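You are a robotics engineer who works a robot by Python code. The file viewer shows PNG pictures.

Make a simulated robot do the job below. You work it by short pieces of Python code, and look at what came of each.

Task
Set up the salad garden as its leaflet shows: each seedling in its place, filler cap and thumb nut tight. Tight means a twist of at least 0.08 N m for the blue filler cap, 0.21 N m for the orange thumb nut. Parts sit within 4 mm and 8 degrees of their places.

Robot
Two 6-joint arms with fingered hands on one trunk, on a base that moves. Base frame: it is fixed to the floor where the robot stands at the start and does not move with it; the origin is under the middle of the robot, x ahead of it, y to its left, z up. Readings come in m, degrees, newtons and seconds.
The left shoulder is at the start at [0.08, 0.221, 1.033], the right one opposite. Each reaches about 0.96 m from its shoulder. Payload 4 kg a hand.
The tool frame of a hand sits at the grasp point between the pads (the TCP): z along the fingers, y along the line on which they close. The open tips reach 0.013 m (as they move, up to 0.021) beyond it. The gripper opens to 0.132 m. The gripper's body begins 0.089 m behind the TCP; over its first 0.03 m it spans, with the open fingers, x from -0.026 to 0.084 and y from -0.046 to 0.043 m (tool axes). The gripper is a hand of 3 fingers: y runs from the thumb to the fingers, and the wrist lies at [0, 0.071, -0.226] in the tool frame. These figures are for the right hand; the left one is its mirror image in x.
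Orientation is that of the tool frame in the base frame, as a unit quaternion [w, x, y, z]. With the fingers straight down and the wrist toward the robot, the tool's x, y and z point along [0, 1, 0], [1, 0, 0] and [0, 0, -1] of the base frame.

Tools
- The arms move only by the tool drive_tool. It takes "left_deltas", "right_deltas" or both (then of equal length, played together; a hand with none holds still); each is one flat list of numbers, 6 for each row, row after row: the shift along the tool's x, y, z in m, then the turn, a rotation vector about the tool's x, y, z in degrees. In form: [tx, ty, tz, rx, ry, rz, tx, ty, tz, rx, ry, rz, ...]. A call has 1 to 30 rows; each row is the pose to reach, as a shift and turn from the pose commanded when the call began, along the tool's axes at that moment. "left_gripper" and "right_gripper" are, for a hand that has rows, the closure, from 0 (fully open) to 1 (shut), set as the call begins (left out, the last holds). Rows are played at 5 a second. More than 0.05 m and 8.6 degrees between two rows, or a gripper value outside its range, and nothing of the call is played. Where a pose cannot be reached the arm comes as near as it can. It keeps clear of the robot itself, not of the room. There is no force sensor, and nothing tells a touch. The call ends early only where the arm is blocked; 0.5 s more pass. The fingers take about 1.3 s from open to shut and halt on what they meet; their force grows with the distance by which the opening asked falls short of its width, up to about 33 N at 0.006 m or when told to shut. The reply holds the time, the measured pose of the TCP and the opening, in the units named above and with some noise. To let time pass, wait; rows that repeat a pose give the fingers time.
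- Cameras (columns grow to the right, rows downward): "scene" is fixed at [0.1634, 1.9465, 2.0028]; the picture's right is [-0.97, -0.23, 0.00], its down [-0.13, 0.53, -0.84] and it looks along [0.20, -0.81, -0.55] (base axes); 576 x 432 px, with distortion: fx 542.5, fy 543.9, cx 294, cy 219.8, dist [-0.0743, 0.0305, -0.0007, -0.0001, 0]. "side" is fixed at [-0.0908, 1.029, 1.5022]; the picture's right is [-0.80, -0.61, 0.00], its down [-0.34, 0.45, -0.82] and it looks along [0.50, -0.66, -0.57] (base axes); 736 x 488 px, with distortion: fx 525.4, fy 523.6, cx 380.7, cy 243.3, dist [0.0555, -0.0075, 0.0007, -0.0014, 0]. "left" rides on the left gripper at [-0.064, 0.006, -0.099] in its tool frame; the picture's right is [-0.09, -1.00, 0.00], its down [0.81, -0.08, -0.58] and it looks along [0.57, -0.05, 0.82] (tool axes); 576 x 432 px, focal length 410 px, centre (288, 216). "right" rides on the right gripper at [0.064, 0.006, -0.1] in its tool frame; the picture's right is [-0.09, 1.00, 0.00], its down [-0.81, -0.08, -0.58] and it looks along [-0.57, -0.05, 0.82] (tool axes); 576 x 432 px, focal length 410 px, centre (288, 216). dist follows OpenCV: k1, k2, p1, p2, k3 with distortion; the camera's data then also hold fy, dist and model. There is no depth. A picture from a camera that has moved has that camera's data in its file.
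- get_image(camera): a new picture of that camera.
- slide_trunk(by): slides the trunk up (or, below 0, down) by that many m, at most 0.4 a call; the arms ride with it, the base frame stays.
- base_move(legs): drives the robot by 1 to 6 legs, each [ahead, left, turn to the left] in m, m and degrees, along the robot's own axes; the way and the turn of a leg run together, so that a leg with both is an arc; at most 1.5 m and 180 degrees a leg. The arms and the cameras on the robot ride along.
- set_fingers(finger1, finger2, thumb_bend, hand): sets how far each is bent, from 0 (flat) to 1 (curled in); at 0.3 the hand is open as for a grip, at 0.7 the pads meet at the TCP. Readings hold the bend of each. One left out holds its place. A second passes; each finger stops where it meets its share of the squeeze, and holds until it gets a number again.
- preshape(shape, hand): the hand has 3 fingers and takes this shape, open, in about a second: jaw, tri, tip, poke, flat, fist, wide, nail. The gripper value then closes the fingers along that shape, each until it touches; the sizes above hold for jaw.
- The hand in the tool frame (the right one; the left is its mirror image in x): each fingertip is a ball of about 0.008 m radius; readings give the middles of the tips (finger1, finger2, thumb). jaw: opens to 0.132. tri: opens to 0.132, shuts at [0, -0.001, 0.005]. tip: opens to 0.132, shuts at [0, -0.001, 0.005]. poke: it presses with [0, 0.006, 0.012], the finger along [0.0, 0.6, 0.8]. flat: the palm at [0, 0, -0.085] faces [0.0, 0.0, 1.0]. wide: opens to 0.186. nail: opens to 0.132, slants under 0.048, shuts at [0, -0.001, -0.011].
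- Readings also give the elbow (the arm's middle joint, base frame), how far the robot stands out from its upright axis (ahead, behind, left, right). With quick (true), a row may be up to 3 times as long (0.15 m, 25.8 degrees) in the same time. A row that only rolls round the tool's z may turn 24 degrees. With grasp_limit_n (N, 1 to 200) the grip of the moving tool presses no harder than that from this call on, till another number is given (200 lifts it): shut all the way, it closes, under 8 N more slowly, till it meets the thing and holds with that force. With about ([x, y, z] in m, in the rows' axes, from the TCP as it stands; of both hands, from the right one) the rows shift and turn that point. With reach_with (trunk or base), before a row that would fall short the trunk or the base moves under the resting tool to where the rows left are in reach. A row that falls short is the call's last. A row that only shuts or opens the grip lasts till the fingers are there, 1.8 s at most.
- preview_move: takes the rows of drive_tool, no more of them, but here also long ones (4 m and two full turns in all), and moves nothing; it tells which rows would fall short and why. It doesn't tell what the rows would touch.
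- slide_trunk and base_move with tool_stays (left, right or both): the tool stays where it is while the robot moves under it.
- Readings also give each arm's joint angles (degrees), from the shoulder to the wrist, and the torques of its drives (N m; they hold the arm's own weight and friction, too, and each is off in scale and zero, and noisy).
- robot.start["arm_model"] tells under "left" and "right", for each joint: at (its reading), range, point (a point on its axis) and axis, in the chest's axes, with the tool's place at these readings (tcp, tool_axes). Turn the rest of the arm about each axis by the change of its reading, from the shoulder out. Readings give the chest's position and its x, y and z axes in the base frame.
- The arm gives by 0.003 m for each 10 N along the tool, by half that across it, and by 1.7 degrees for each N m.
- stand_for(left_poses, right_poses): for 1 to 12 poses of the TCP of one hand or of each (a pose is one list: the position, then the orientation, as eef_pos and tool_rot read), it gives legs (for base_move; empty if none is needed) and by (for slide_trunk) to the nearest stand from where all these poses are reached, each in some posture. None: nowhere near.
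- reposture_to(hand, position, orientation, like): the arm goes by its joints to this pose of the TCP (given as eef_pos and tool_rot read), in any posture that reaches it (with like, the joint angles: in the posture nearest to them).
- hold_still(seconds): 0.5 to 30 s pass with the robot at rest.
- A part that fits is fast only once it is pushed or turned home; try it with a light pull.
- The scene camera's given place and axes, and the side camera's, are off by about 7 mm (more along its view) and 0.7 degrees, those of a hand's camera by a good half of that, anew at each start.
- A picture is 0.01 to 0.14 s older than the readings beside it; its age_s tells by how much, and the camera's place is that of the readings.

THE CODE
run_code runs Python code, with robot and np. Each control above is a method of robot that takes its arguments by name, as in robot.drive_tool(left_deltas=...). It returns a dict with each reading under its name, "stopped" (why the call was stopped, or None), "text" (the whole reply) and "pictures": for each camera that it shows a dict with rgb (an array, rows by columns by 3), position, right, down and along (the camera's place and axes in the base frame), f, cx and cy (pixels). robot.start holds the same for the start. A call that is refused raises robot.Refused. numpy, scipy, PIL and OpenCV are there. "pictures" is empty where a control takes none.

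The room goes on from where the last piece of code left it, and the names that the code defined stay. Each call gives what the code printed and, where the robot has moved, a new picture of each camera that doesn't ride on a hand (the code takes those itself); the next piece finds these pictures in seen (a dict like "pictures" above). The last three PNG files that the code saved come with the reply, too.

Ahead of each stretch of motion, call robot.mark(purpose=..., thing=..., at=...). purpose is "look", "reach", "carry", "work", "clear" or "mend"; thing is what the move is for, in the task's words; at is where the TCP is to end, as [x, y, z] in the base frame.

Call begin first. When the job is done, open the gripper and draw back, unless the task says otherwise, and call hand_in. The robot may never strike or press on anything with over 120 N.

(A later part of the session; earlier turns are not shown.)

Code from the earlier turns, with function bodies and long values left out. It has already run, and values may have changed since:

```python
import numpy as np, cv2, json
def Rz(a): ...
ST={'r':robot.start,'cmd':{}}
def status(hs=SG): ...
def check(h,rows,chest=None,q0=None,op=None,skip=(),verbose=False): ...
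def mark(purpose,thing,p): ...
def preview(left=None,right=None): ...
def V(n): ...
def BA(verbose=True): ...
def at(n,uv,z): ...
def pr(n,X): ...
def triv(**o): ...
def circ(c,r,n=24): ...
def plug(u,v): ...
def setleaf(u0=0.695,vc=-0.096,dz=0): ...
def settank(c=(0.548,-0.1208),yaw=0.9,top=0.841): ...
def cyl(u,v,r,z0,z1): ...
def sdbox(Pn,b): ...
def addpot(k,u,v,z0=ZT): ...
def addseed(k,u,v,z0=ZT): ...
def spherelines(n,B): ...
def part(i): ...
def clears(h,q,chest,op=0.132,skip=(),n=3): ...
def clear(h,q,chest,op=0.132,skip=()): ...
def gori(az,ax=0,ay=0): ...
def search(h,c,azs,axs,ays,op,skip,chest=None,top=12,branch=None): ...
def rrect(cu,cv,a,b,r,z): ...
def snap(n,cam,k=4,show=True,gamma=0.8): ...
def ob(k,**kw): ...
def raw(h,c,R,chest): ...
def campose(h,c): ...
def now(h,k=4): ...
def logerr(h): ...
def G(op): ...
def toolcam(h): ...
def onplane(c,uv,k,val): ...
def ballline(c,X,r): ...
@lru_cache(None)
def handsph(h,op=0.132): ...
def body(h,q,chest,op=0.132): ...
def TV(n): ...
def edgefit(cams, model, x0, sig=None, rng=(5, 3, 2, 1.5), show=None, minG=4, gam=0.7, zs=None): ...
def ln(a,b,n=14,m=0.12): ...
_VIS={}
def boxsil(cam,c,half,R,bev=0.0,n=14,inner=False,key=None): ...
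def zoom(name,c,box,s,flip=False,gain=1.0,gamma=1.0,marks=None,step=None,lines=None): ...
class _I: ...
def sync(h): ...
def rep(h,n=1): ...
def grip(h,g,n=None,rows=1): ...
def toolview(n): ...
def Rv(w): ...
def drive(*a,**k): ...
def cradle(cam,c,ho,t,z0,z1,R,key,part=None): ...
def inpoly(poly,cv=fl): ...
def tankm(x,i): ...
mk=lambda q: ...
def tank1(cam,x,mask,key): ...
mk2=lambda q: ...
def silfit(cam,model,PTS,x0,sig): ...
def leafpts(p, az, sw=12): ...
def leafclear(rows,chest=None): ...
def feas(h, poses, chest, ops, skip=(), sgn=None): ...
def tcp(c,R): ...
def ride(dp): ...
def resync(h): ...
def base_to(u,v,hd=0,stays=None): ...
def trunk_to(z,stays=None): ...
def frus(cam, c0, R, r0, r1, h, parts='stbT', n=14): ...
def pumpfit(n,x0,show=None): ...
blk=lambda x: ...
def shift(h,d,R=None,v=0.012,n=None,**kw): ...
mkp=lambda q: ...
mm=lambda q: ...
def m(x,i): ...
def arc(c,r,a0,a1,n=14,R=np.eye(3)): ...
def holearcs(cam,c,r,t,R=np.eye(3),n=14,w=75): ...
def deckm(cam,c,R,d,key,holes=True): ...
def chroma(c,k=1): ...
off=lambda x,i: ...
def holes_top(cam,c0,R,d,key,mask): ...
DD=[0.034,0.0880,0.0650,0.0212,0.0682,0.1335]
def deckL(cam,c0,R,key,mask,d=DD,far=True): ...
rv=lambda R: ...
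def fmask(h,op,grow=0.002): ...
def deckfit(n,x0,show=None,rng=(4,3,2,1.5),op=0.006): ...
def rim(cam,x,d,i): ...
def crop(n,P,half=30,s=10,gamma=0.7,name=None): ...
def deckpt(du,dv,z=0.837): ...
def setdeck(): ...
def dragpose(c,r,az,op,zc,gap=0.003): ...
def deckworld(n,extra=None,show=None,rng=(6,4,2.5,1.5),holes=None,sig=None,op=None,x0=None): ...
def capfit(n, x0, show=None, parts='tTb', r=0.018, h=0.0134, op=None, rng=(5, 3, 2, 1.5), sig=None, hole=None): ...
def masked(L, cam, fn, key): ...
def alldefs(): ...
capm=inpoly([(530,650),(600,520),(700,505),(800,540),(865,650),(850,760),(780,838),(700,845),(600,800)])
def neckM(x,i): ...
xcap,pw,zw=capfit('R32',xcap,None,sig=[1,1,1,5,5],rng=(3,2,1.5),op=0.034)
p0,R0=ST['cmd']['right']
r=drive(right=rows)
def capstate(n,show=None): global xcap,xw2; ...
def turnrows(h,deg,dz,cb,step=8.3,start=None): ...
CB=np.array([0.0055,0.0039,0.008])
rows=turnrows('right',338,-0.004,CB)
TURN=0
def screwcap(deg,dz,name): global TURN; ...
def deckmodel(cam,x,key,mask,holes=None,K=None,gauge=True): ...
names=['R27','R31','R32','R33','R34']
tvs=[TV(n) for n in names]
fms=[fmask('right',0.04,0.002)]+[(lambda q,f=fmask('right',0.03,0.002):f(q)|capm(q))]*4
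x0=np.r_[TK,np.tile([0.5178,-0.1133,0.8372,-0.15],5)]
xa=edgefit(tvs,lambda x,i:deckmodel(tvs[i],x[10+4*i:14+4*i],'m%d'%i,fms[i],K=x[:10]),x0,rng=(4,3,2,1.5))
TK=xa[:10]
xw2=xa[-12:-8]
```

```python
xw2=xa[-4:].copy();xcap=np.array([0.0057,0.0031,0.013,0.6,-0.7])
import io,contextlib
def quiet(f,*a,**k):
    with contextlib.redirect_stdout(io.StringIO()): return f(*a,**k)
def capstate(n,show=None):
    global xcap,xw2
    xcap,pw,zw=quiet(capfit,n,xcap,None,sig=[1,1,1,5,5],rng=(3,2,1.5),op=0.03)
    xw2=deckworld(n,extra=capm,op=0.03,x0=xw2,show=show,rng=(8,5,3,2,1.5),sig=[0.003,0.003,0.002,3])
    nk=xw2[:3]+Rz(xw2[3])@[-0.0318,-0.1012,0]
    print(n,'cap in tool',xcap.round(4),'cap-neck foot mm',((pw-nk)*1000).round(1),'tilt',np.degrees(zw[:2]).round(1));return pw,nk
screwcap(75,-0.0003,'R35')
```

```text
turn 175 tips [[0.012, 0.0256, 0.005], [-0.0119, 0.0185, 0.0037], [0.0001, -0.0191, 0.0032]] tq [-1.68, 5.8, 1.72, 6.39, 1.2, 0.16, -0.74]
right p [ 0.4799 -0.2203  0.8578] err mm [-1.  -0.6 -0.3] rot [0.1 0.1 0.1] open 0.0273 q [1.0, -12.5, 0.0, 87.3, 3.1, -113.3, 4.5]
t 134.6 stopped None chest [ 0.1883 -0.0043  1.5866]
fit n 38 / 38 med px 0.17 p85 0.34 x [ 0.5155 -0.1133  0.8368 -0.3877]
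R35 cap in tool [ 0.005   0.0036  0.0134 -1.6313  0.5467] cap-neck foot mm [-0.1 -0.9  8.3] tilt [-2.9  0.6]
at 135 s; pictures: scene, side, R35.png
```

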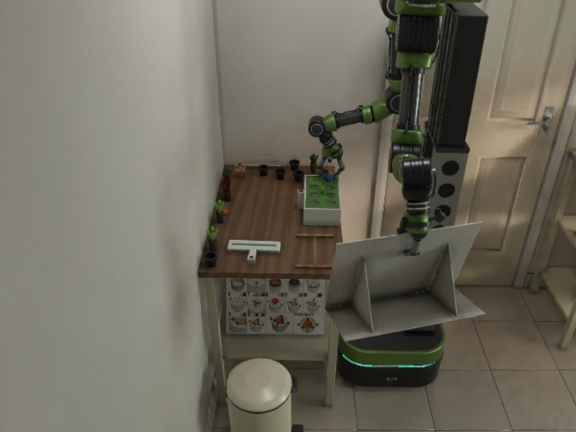

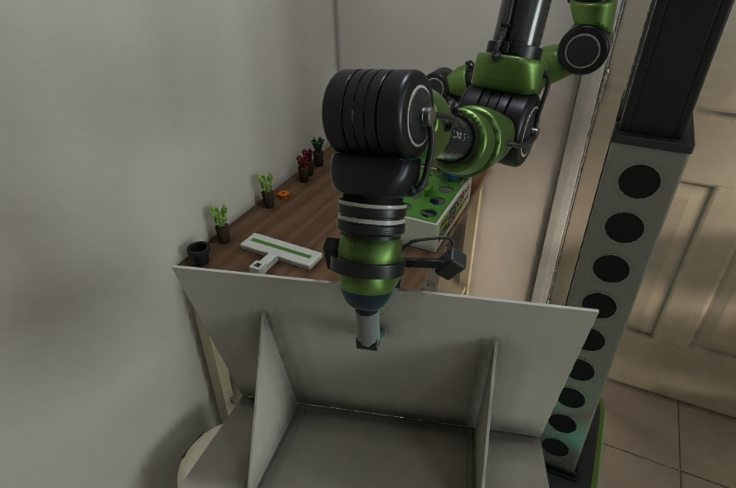

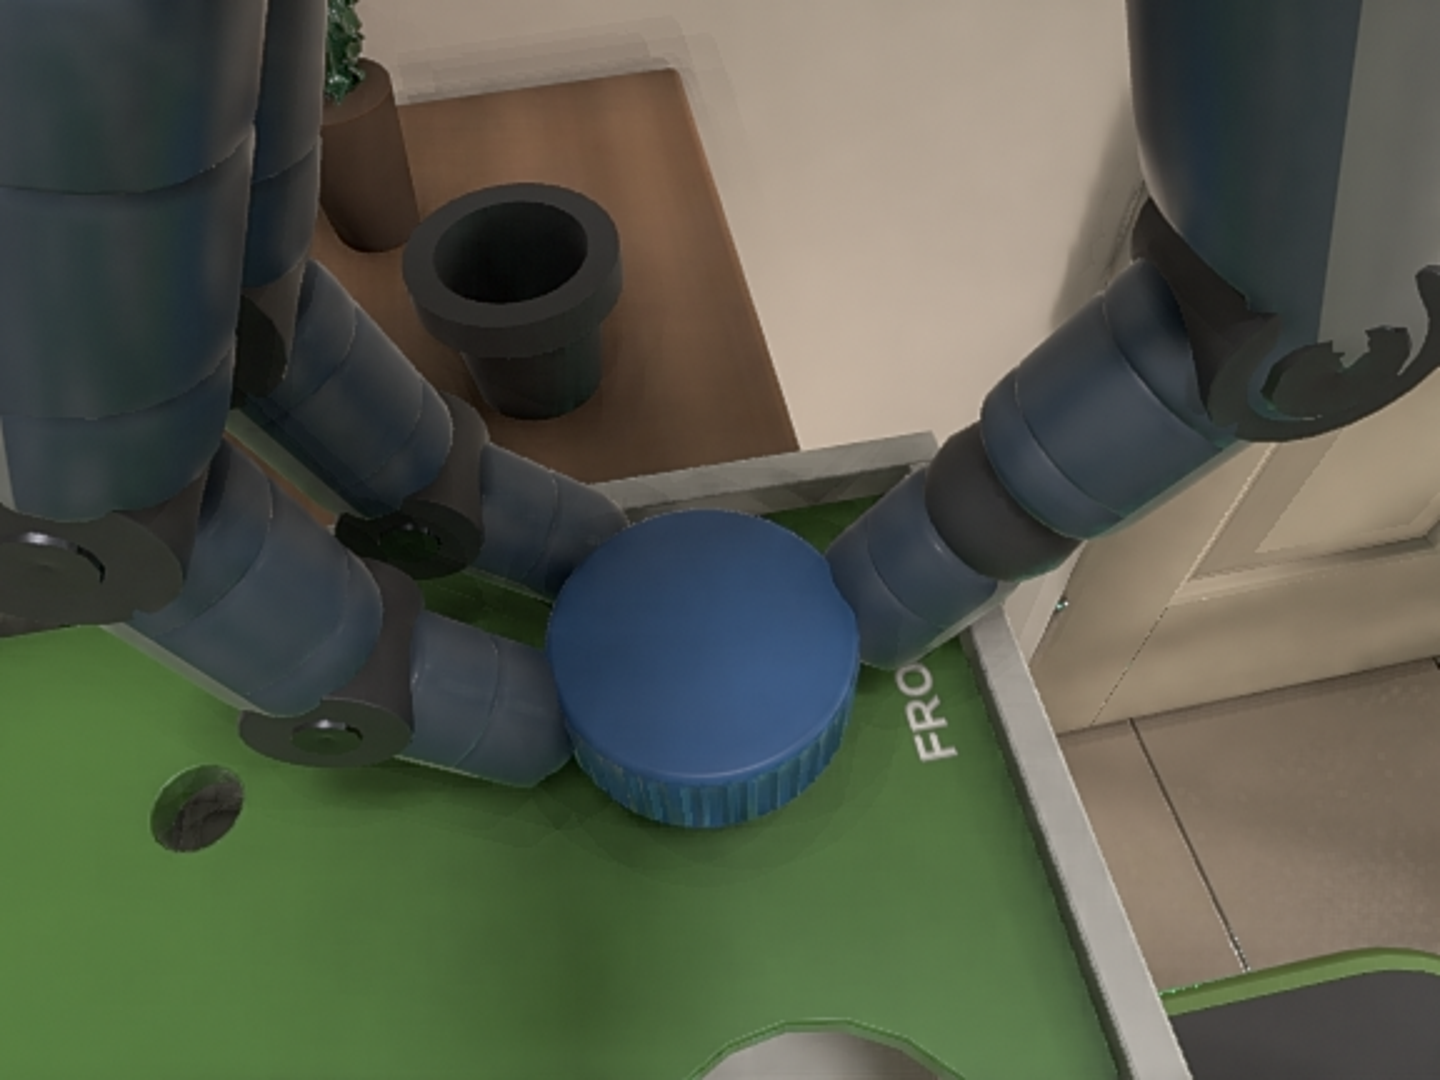

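```python
screwcap(55,-0.0002,'R36')
quiet(capfit,'R36',xcap,'f1.png',sig=[1,1,1,5,5],rng=(2,1.5),op=0.03)
```

```text
turn 230 tips [[0.0115, 0.0267, 0.0055], [-0.0119, 0.0198, 0.005], [0.0002, -0.0174, 0.003]] tq [-0.94, 4.73, 1.5, 6.51, 0.87, 0.05, -0.33]
right p [ 0.4776 -0.214   0.8582] err mm [-1.  -0.3  0.3] rot [-0.1  0.2 -0. ] open 0.0278 q [11.2, -16.9, 0.0, 90.8, 28.5, -100.1, 47.8]
t 136.7 stopped None chest [ 0.1875 -0.0022  1.5863]
fit n 43 / 47 med px 0.25 p85 0.9 x [ 0.5165 -0.1137  0.8377 -0.8168]
R36 cap in tool [ 0.0056  0.0046  0.0126 -1.0102 -0.047 ] cap-neck foot mm [ 0.4 -1.   8.8] tilt [-1.   2.4]
at 137 s; pictures: scene, side, R36.png, f1.png
```

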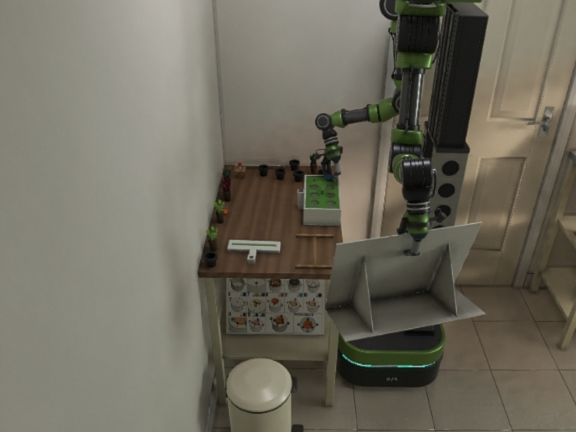

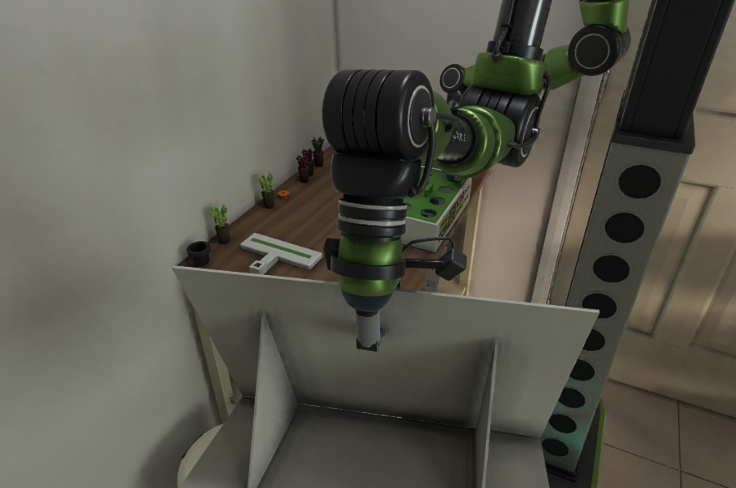

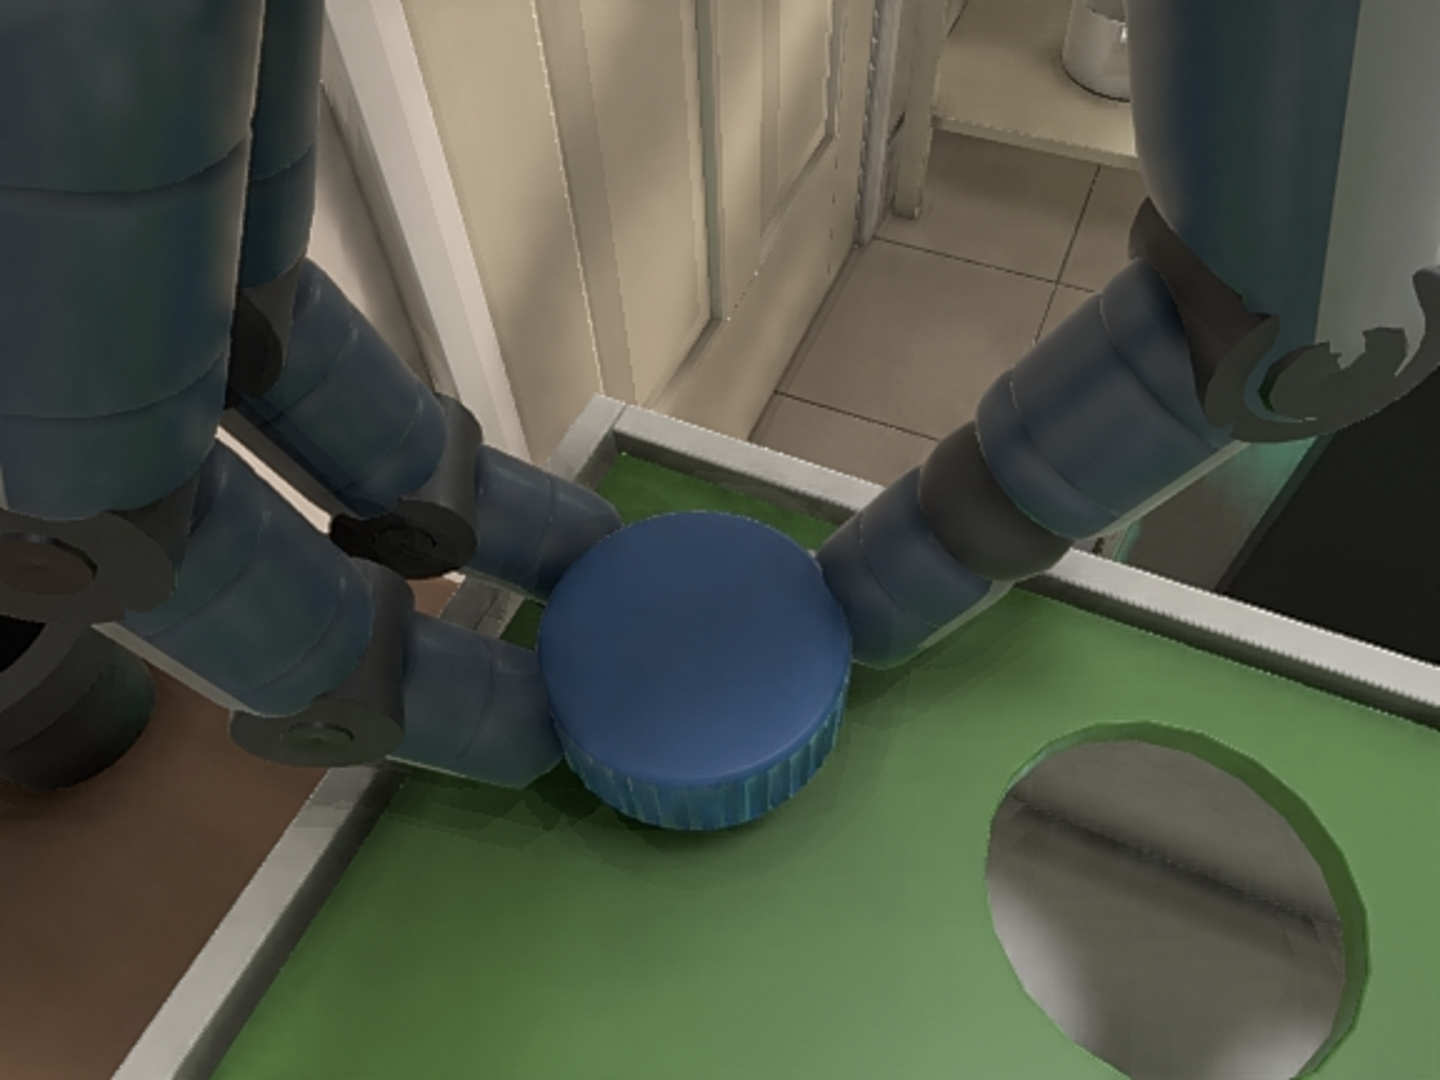

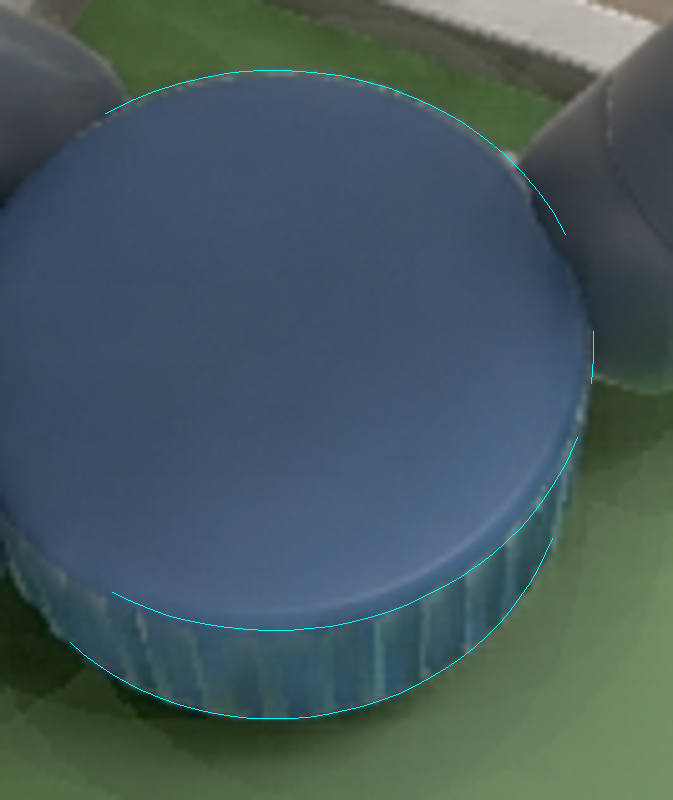

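```python
yaw0=xw2[3]
for i,(dg,nm) in enumerate(((40,'R37'),(34,'R38'),(32,'R39'))):
    screwcap(dg,-0.0002,nm)
    if abs(xw2[3]-yaw0)>1.2: print('tank turned');break
```

```text
turn 270 tips [[0.0115, 0.0267, 0.0055], [-0.0119, 0.0198, 0.005], [0.0002, -0.0174, 0.003]] tq [0.17, 1.93, 2.2, 7.74, 0.2, 0.39, -0.16]
right p [ 0.4808 -0.2093  0.8577] err mm [ 0.1  0.2 -0. ] rot [ 0.   0.1 -0.1] open 0.0277 q [14.4, -22.4, 0.0, 94.7, 39.3, -78.7, 76.0]
t 138.3 stopped None chest [ 0.1879 -0.0018  1.5863]
fit n 34 / 47 med px 0.22 p85 0.69 x [ 0.517  -0.1122  0.8384 -0.1004]
R37 cap in tool [ 0.0058  0.0045  0.013  -1.4438 -0.4218] cap-neck foot mm [ 0.4 -1.   7. ] tilt [0.3 3.1]
turn 304 tips [[0.0115, 0.0267, 0.0055], [-0.0119, 0.0198, 0.005], [0.0002, -0.0174, 0.003]] tq [-1.96, -0.28, 2.33, 8.01, 0.39, 0.39, -0.09]
right p [ 0.4837 -0.2063  0.8577] err mm [-0.6  1.5  0.2] rot [ 0.1 -0.  -0.1] open 0.0277 q [10.4, -27.1, 0.0, 97.5, 39.7, -53.8, 104.8]
t 139.9 stopped None chest [ 0.1878 -0.0018  1.5862]
fit n 67 / 98 med px 0.19 p85 0.64 x [ 0.5181 -0.1122  0.8371 -0.2401]
R38 cap in tool [ 0.006   0.0045  0.013  -1.5633  0.0847] cap-neck foot mm [ 0.1 -0.7  7.1] tilt [2.2 2.3]
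turn 336 tips [[0.0115, 0.0267, 0.0055], [-0.0114, 0.0193, 0.0043], [-0.0002, -0.0188, 0.0041]] tq [-0.84, -0.16, 2.13, 7.12, 0.27, 0.58, 0.1]
right p [ 0.4865 -0.2066  0.8566] err mm [-1.6  1.6 -0.7] rot [ 0.4 -0.1  0.1] open 0.0269 q [0.6, -29.4, 0.0, 98.7, 17.1, -32.9, 154.5]
t 141.2 stopped None chest [ 0.1879 -0.0023  1.5863]
fit n 136 / 149 med px 0.51 p85 1.09 x [ 0.5172 -0.1137  0.8381 -0.3129]
R39 cap in tool [ 0.0064  0.0043  0.0129 -2.063  -0.6879] cap-neck foot mm [-0.5 -0.5  7.1] tilt [3.4 1.2]
at 141 s; pictures: scene, side, R37.png, R38.png, R39.png
```

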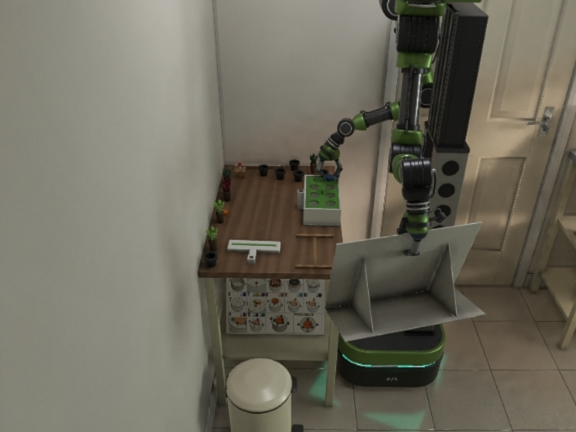

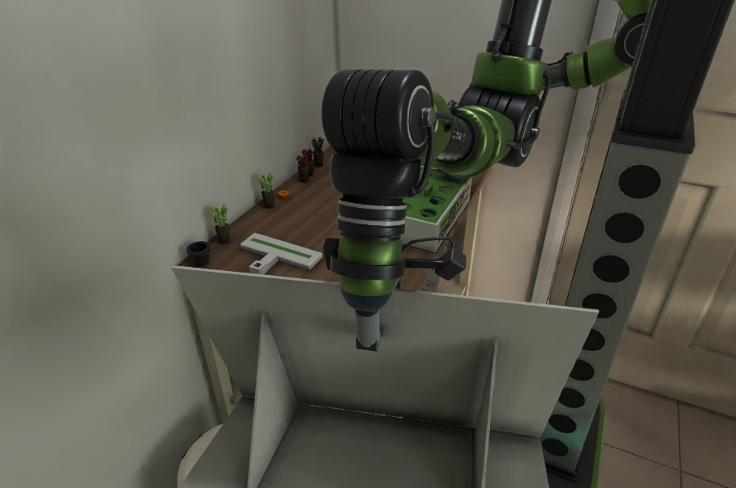

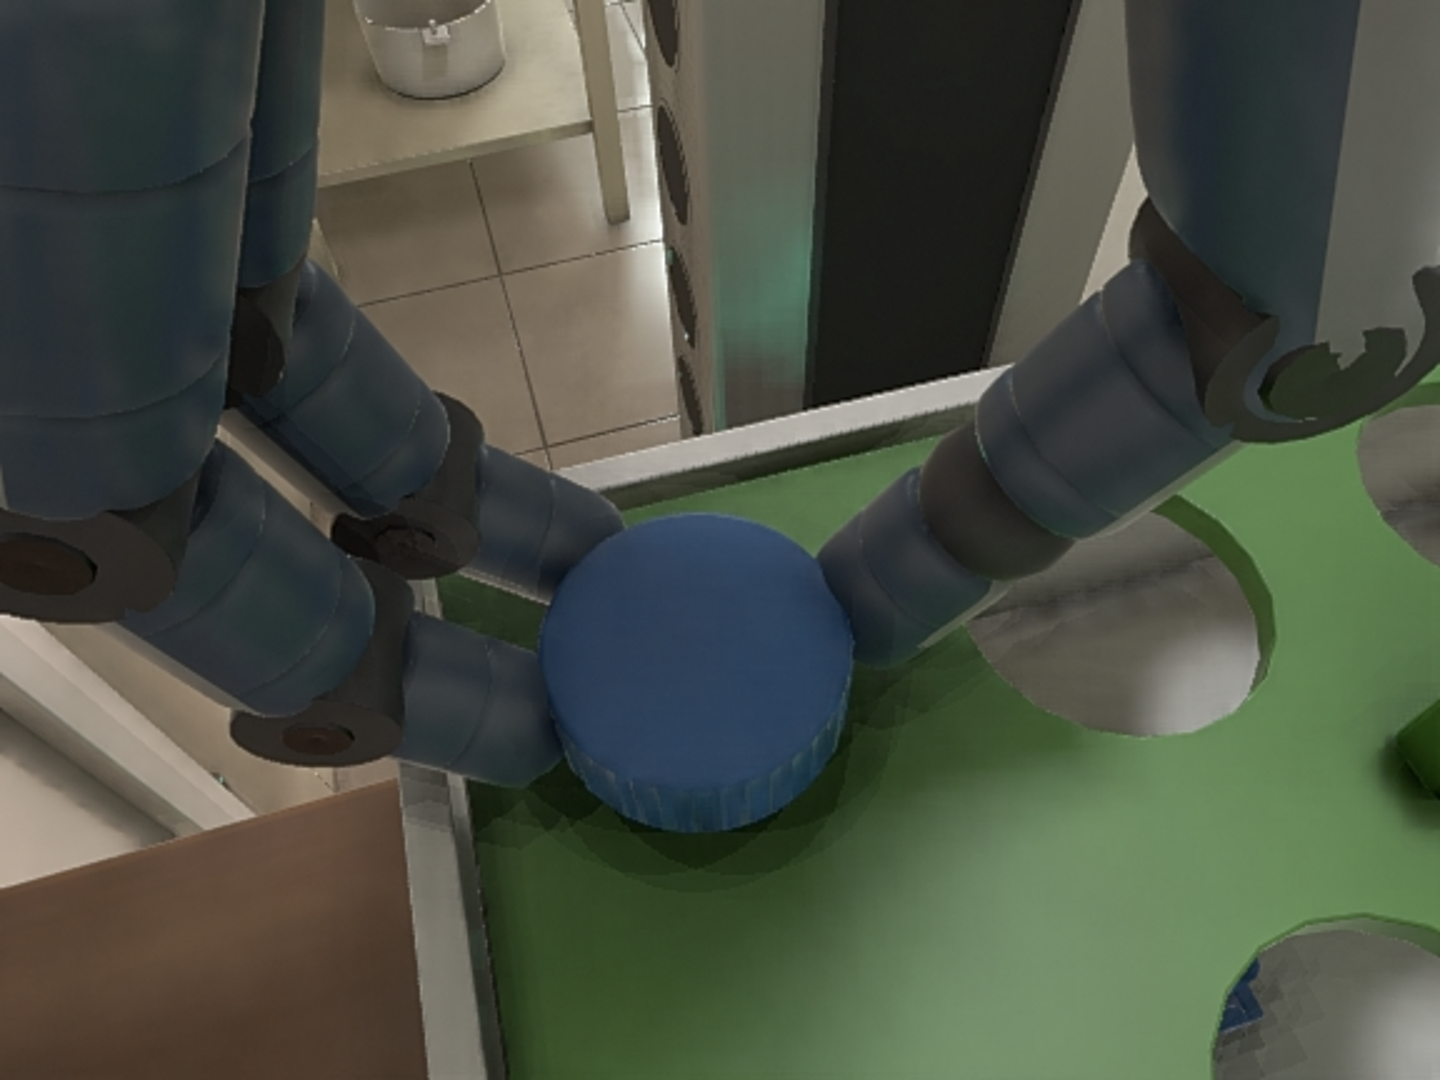

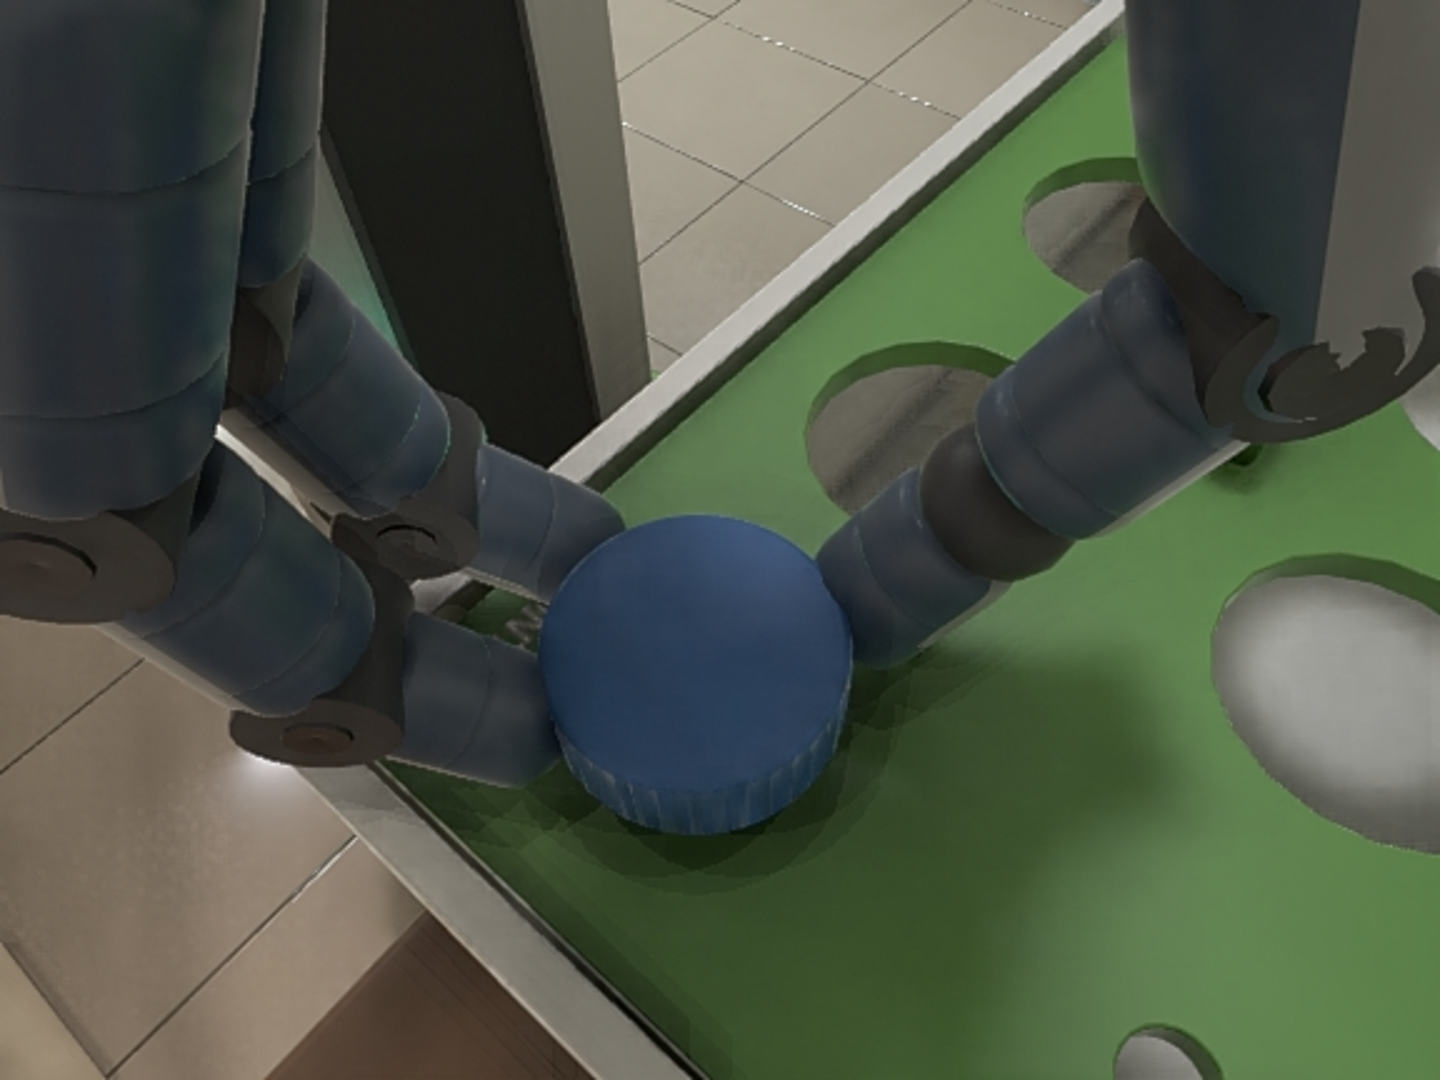

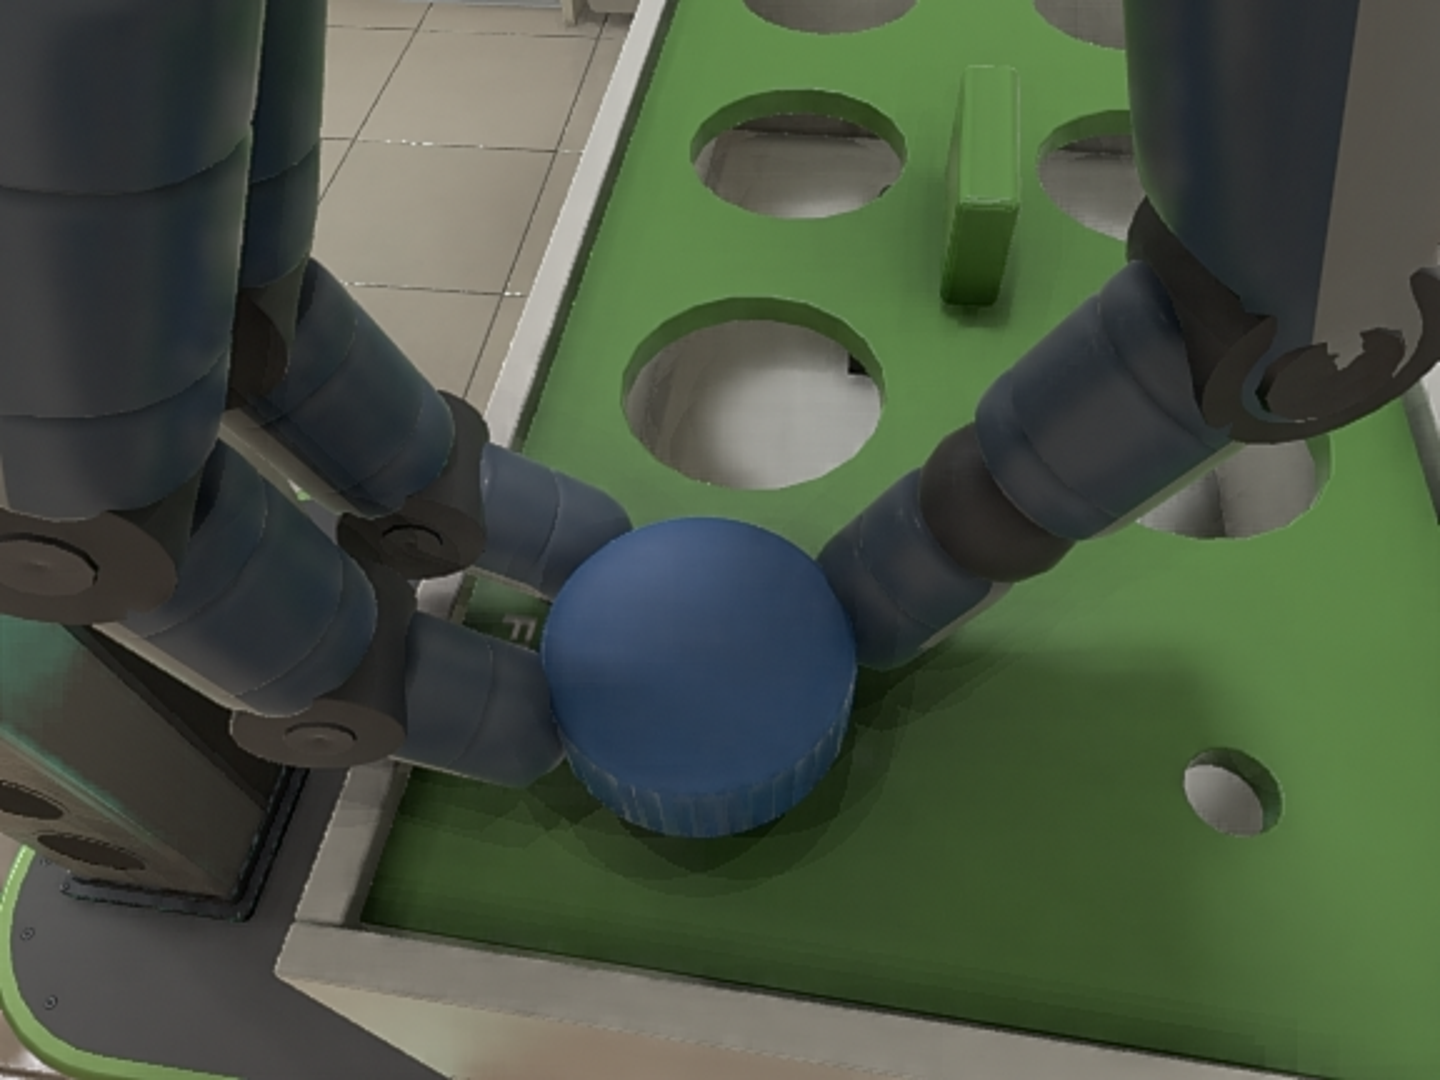

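```python
p0,R0=ST['cmd']['right']
ax_pt=p0+R0@np.array([0.0062,0.0043,0.006])
R1=gori(-166,2.0,0);p1=np.r_[ax_pt[:2],p0[2]+0.006]-np.r_[(R1@[0,0,0.005])[:2],0]
rows=[(p0+[0,0,0.001],R0),(0.5*(p0+p1),gori(-166,0,0)),(p1,R1)]
r=drive(right=rows,rg=G(0.054));status(['right']);print(r['right_fingertips'])
c=snap('R40','right')
xcap=np.array([0,0,0.019,-2,0.]);xcap,pw,zw=capfit('R40',xcap,'f1.png',sig=[1,1,1,5,5],rng=(8,5,3,2,1.5),op=0.054)
xw2=deckworld('R40',extra=inpoly([(570,600),(900,560),(900,850),(570,850)]),op=0.054,x0=xw2)
nk=xw2[:3]+Rz(xw2[3])@[-0.0318,-0.1012,0];print(xcap,'cap-neck foot mm',((pw-nk)*1000).round(1),'tilt',np.degrees(zw[:2]).round(1))
```

```text
right p [ 0.4838 -0.2132  0.8643] err mm [-1.3  2.2  1. ] rot [-0.  -0.1 -0.4] open 0.0544 q [4.3, -31.7, 0.0, 100.2, 24.0, -29.9, 145.7]
t 143.1 stopped None chest [ 0.1877 -0.0014  1.5855]
[[0.0121, 0.036, 0.0049], [-0.0117, 0.034, 0.0049], [-0.0005, -0.0364, 0.0045]]
fit n 109 / 120 med px 0.29 p85 0.67 x [ 0.0001  0.0007  0.0203 -0.9383  3.2072]
fit n 185 / 189 med px 0.49 p85 0.93 x [ 0.5181 -0.1135  0.8373 -0.4529]
[ 0.0001  0.0007  0.0203 -0.9383  3.2072] cap-neck foot mm [-0.  -0.2  6.8] tilt [-0.3 -3.3]
at 143 s; pictures: scene, side, R40.png, f1.png
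```

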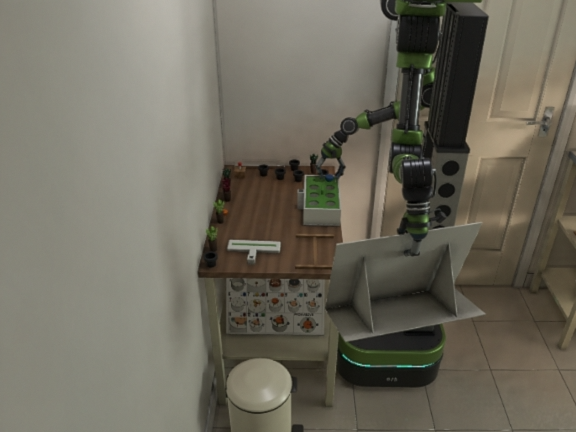

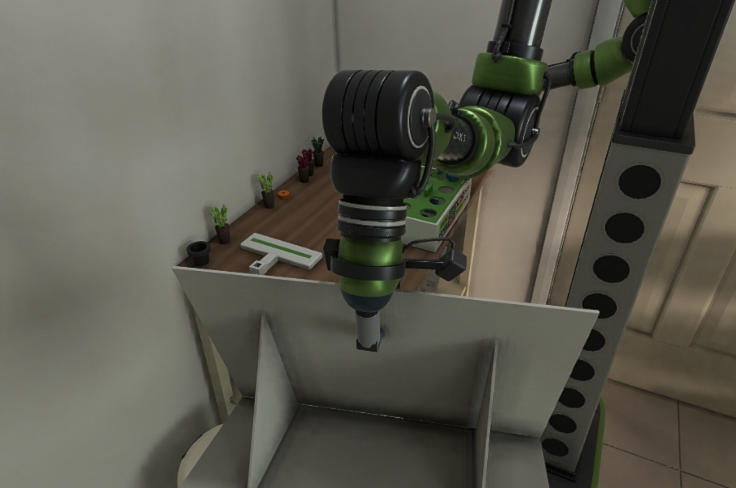

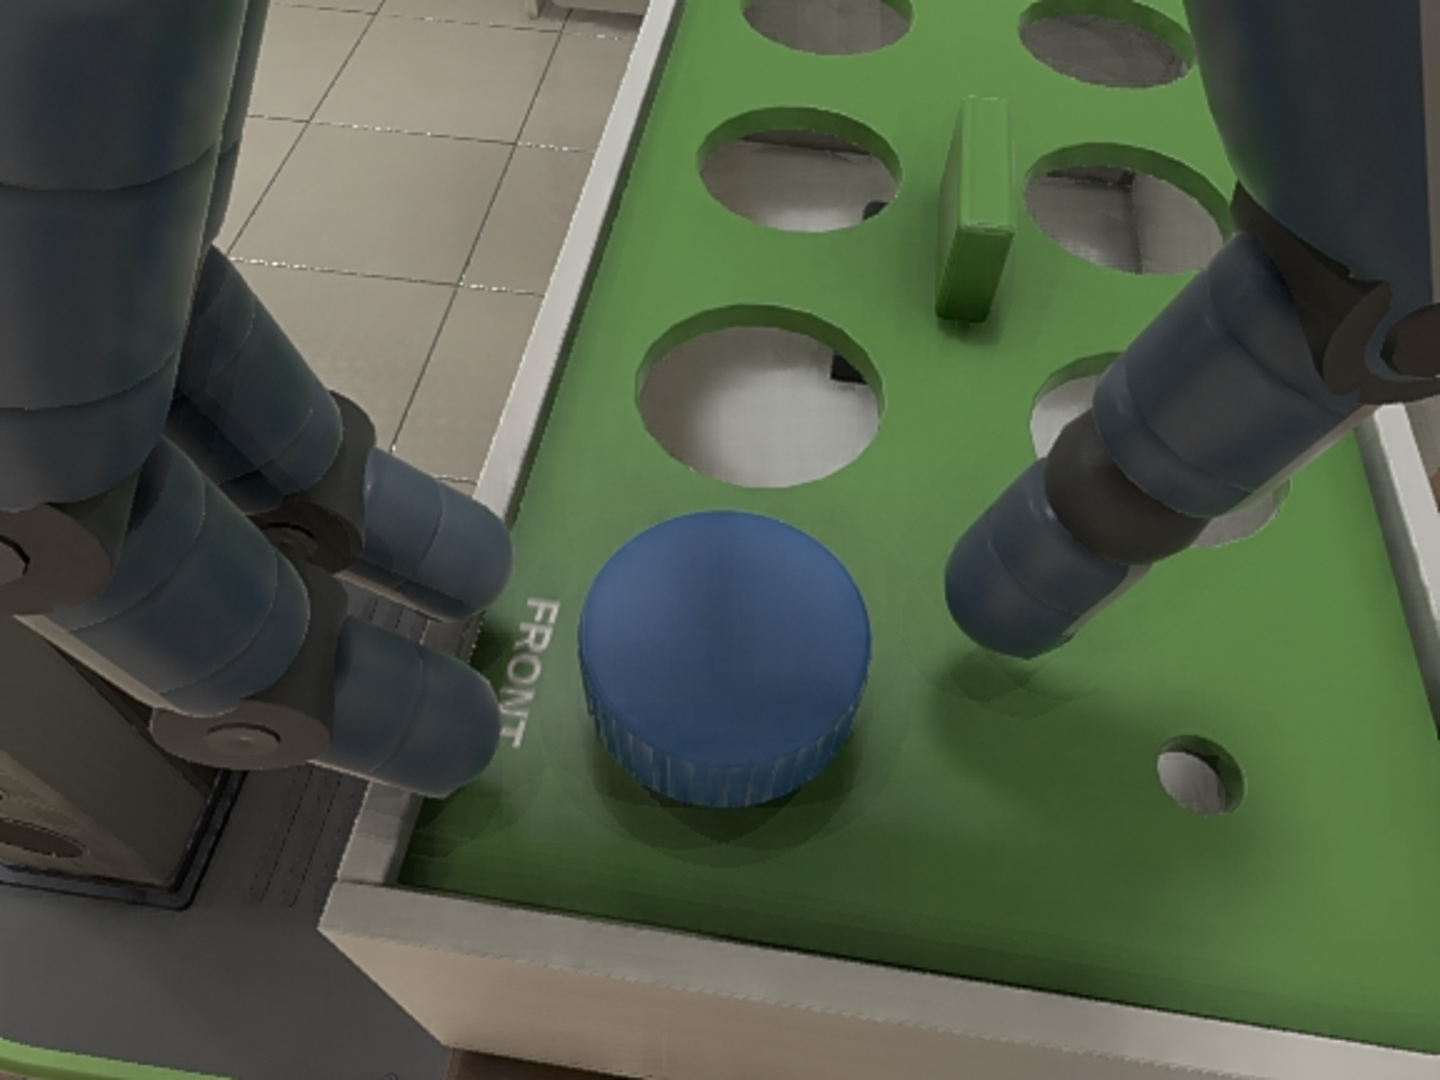

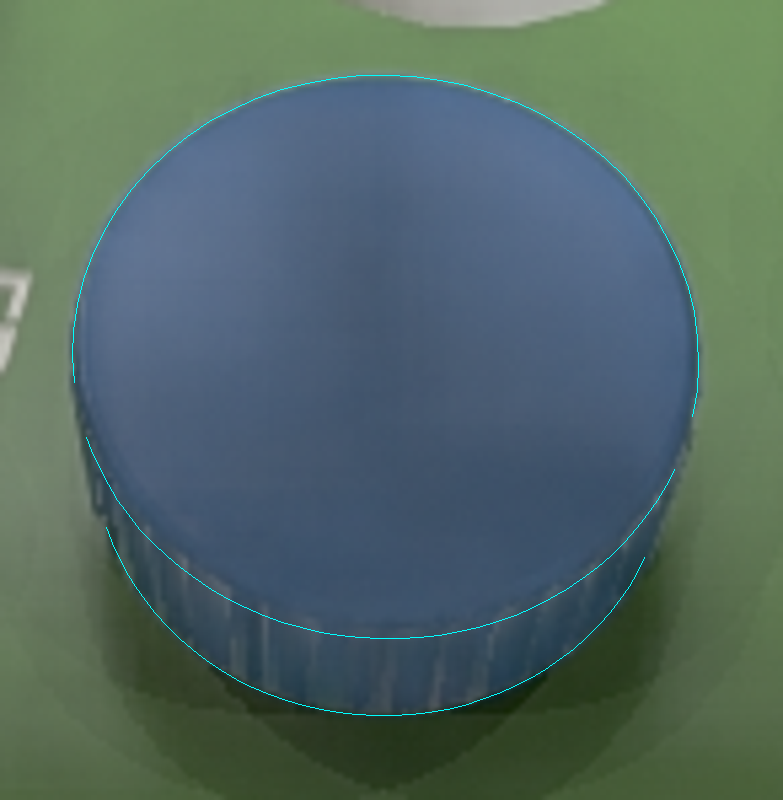

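```python
p1,R1=ST['cmd']['right']
ang=np.cumsum([10]+[23.5]*13+[12.5,8]);print(ang[-1])
rows=[(p1,R1@Rz(-a)) for a in ang]
q=check('right',rows,op=0.054,skip=('neck',))
mark('reach','blue filler cap',p1+[0,0,-0.006])
r=drive(right=rows);status(['right'])
c=snap('R41','right')
xcap=np.array([0,0,0.020,-2,0.]);xcap,pw,zw=capfit('R41',xcap,None,sig=[1,1,1,1,0.5],rng=(8,5,3,2,1.5),op=0.054)
xw2=deckworld('R41',extra=inpoly([(570,600),(900,560),(900,850),(570,850)]),op=0.054,x0=xw2)
nk=xw2[:3]+Rz(xw2[3])@[-0.0318,-0.1012,0];print(xcap,'cap-neck foot mm',((pw-nk)*1000).round(1),'tilt',np.degrees(zw[:2]).round(1))
```

```text
336.0
right rows 16 clear (0.007, 'tankF', 'finger', 0) joint margin 1.2 max step 28.1 end q [  -7.  -32.    0.  100.  -22.  -30. -147.]
right p [ 0.4832 -0.2131  0.8644] err mm [-1.9  2.2  1.1] rot [-0.2  0.1 -0.2] open 0.0544 q [-8.2, -31.7, 0.0, 100.3, -24.1, -30.4, -144.1]
t 146.9 stopped None chest [ 0.1882 -0.0015  1.5855]
fit n 110 / 120 med px 0.24 p85 0.83 x [ 0.0006 -0.0006  0.0199 -1.3179 -0.5616]
fit n 176 / 195 med px 0.43 p85 0.98 x [ 0.5169 -0.1132  0.8364 -0.1531]
[ 0.0006 -0.0006  0.0199 -1.3179 -0.5616] cap-neck foot mm [-0.2 -0.5  7.2] tilt [-0.4  0.1]
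at 147 s; pictures: scene, side, R41.png
```

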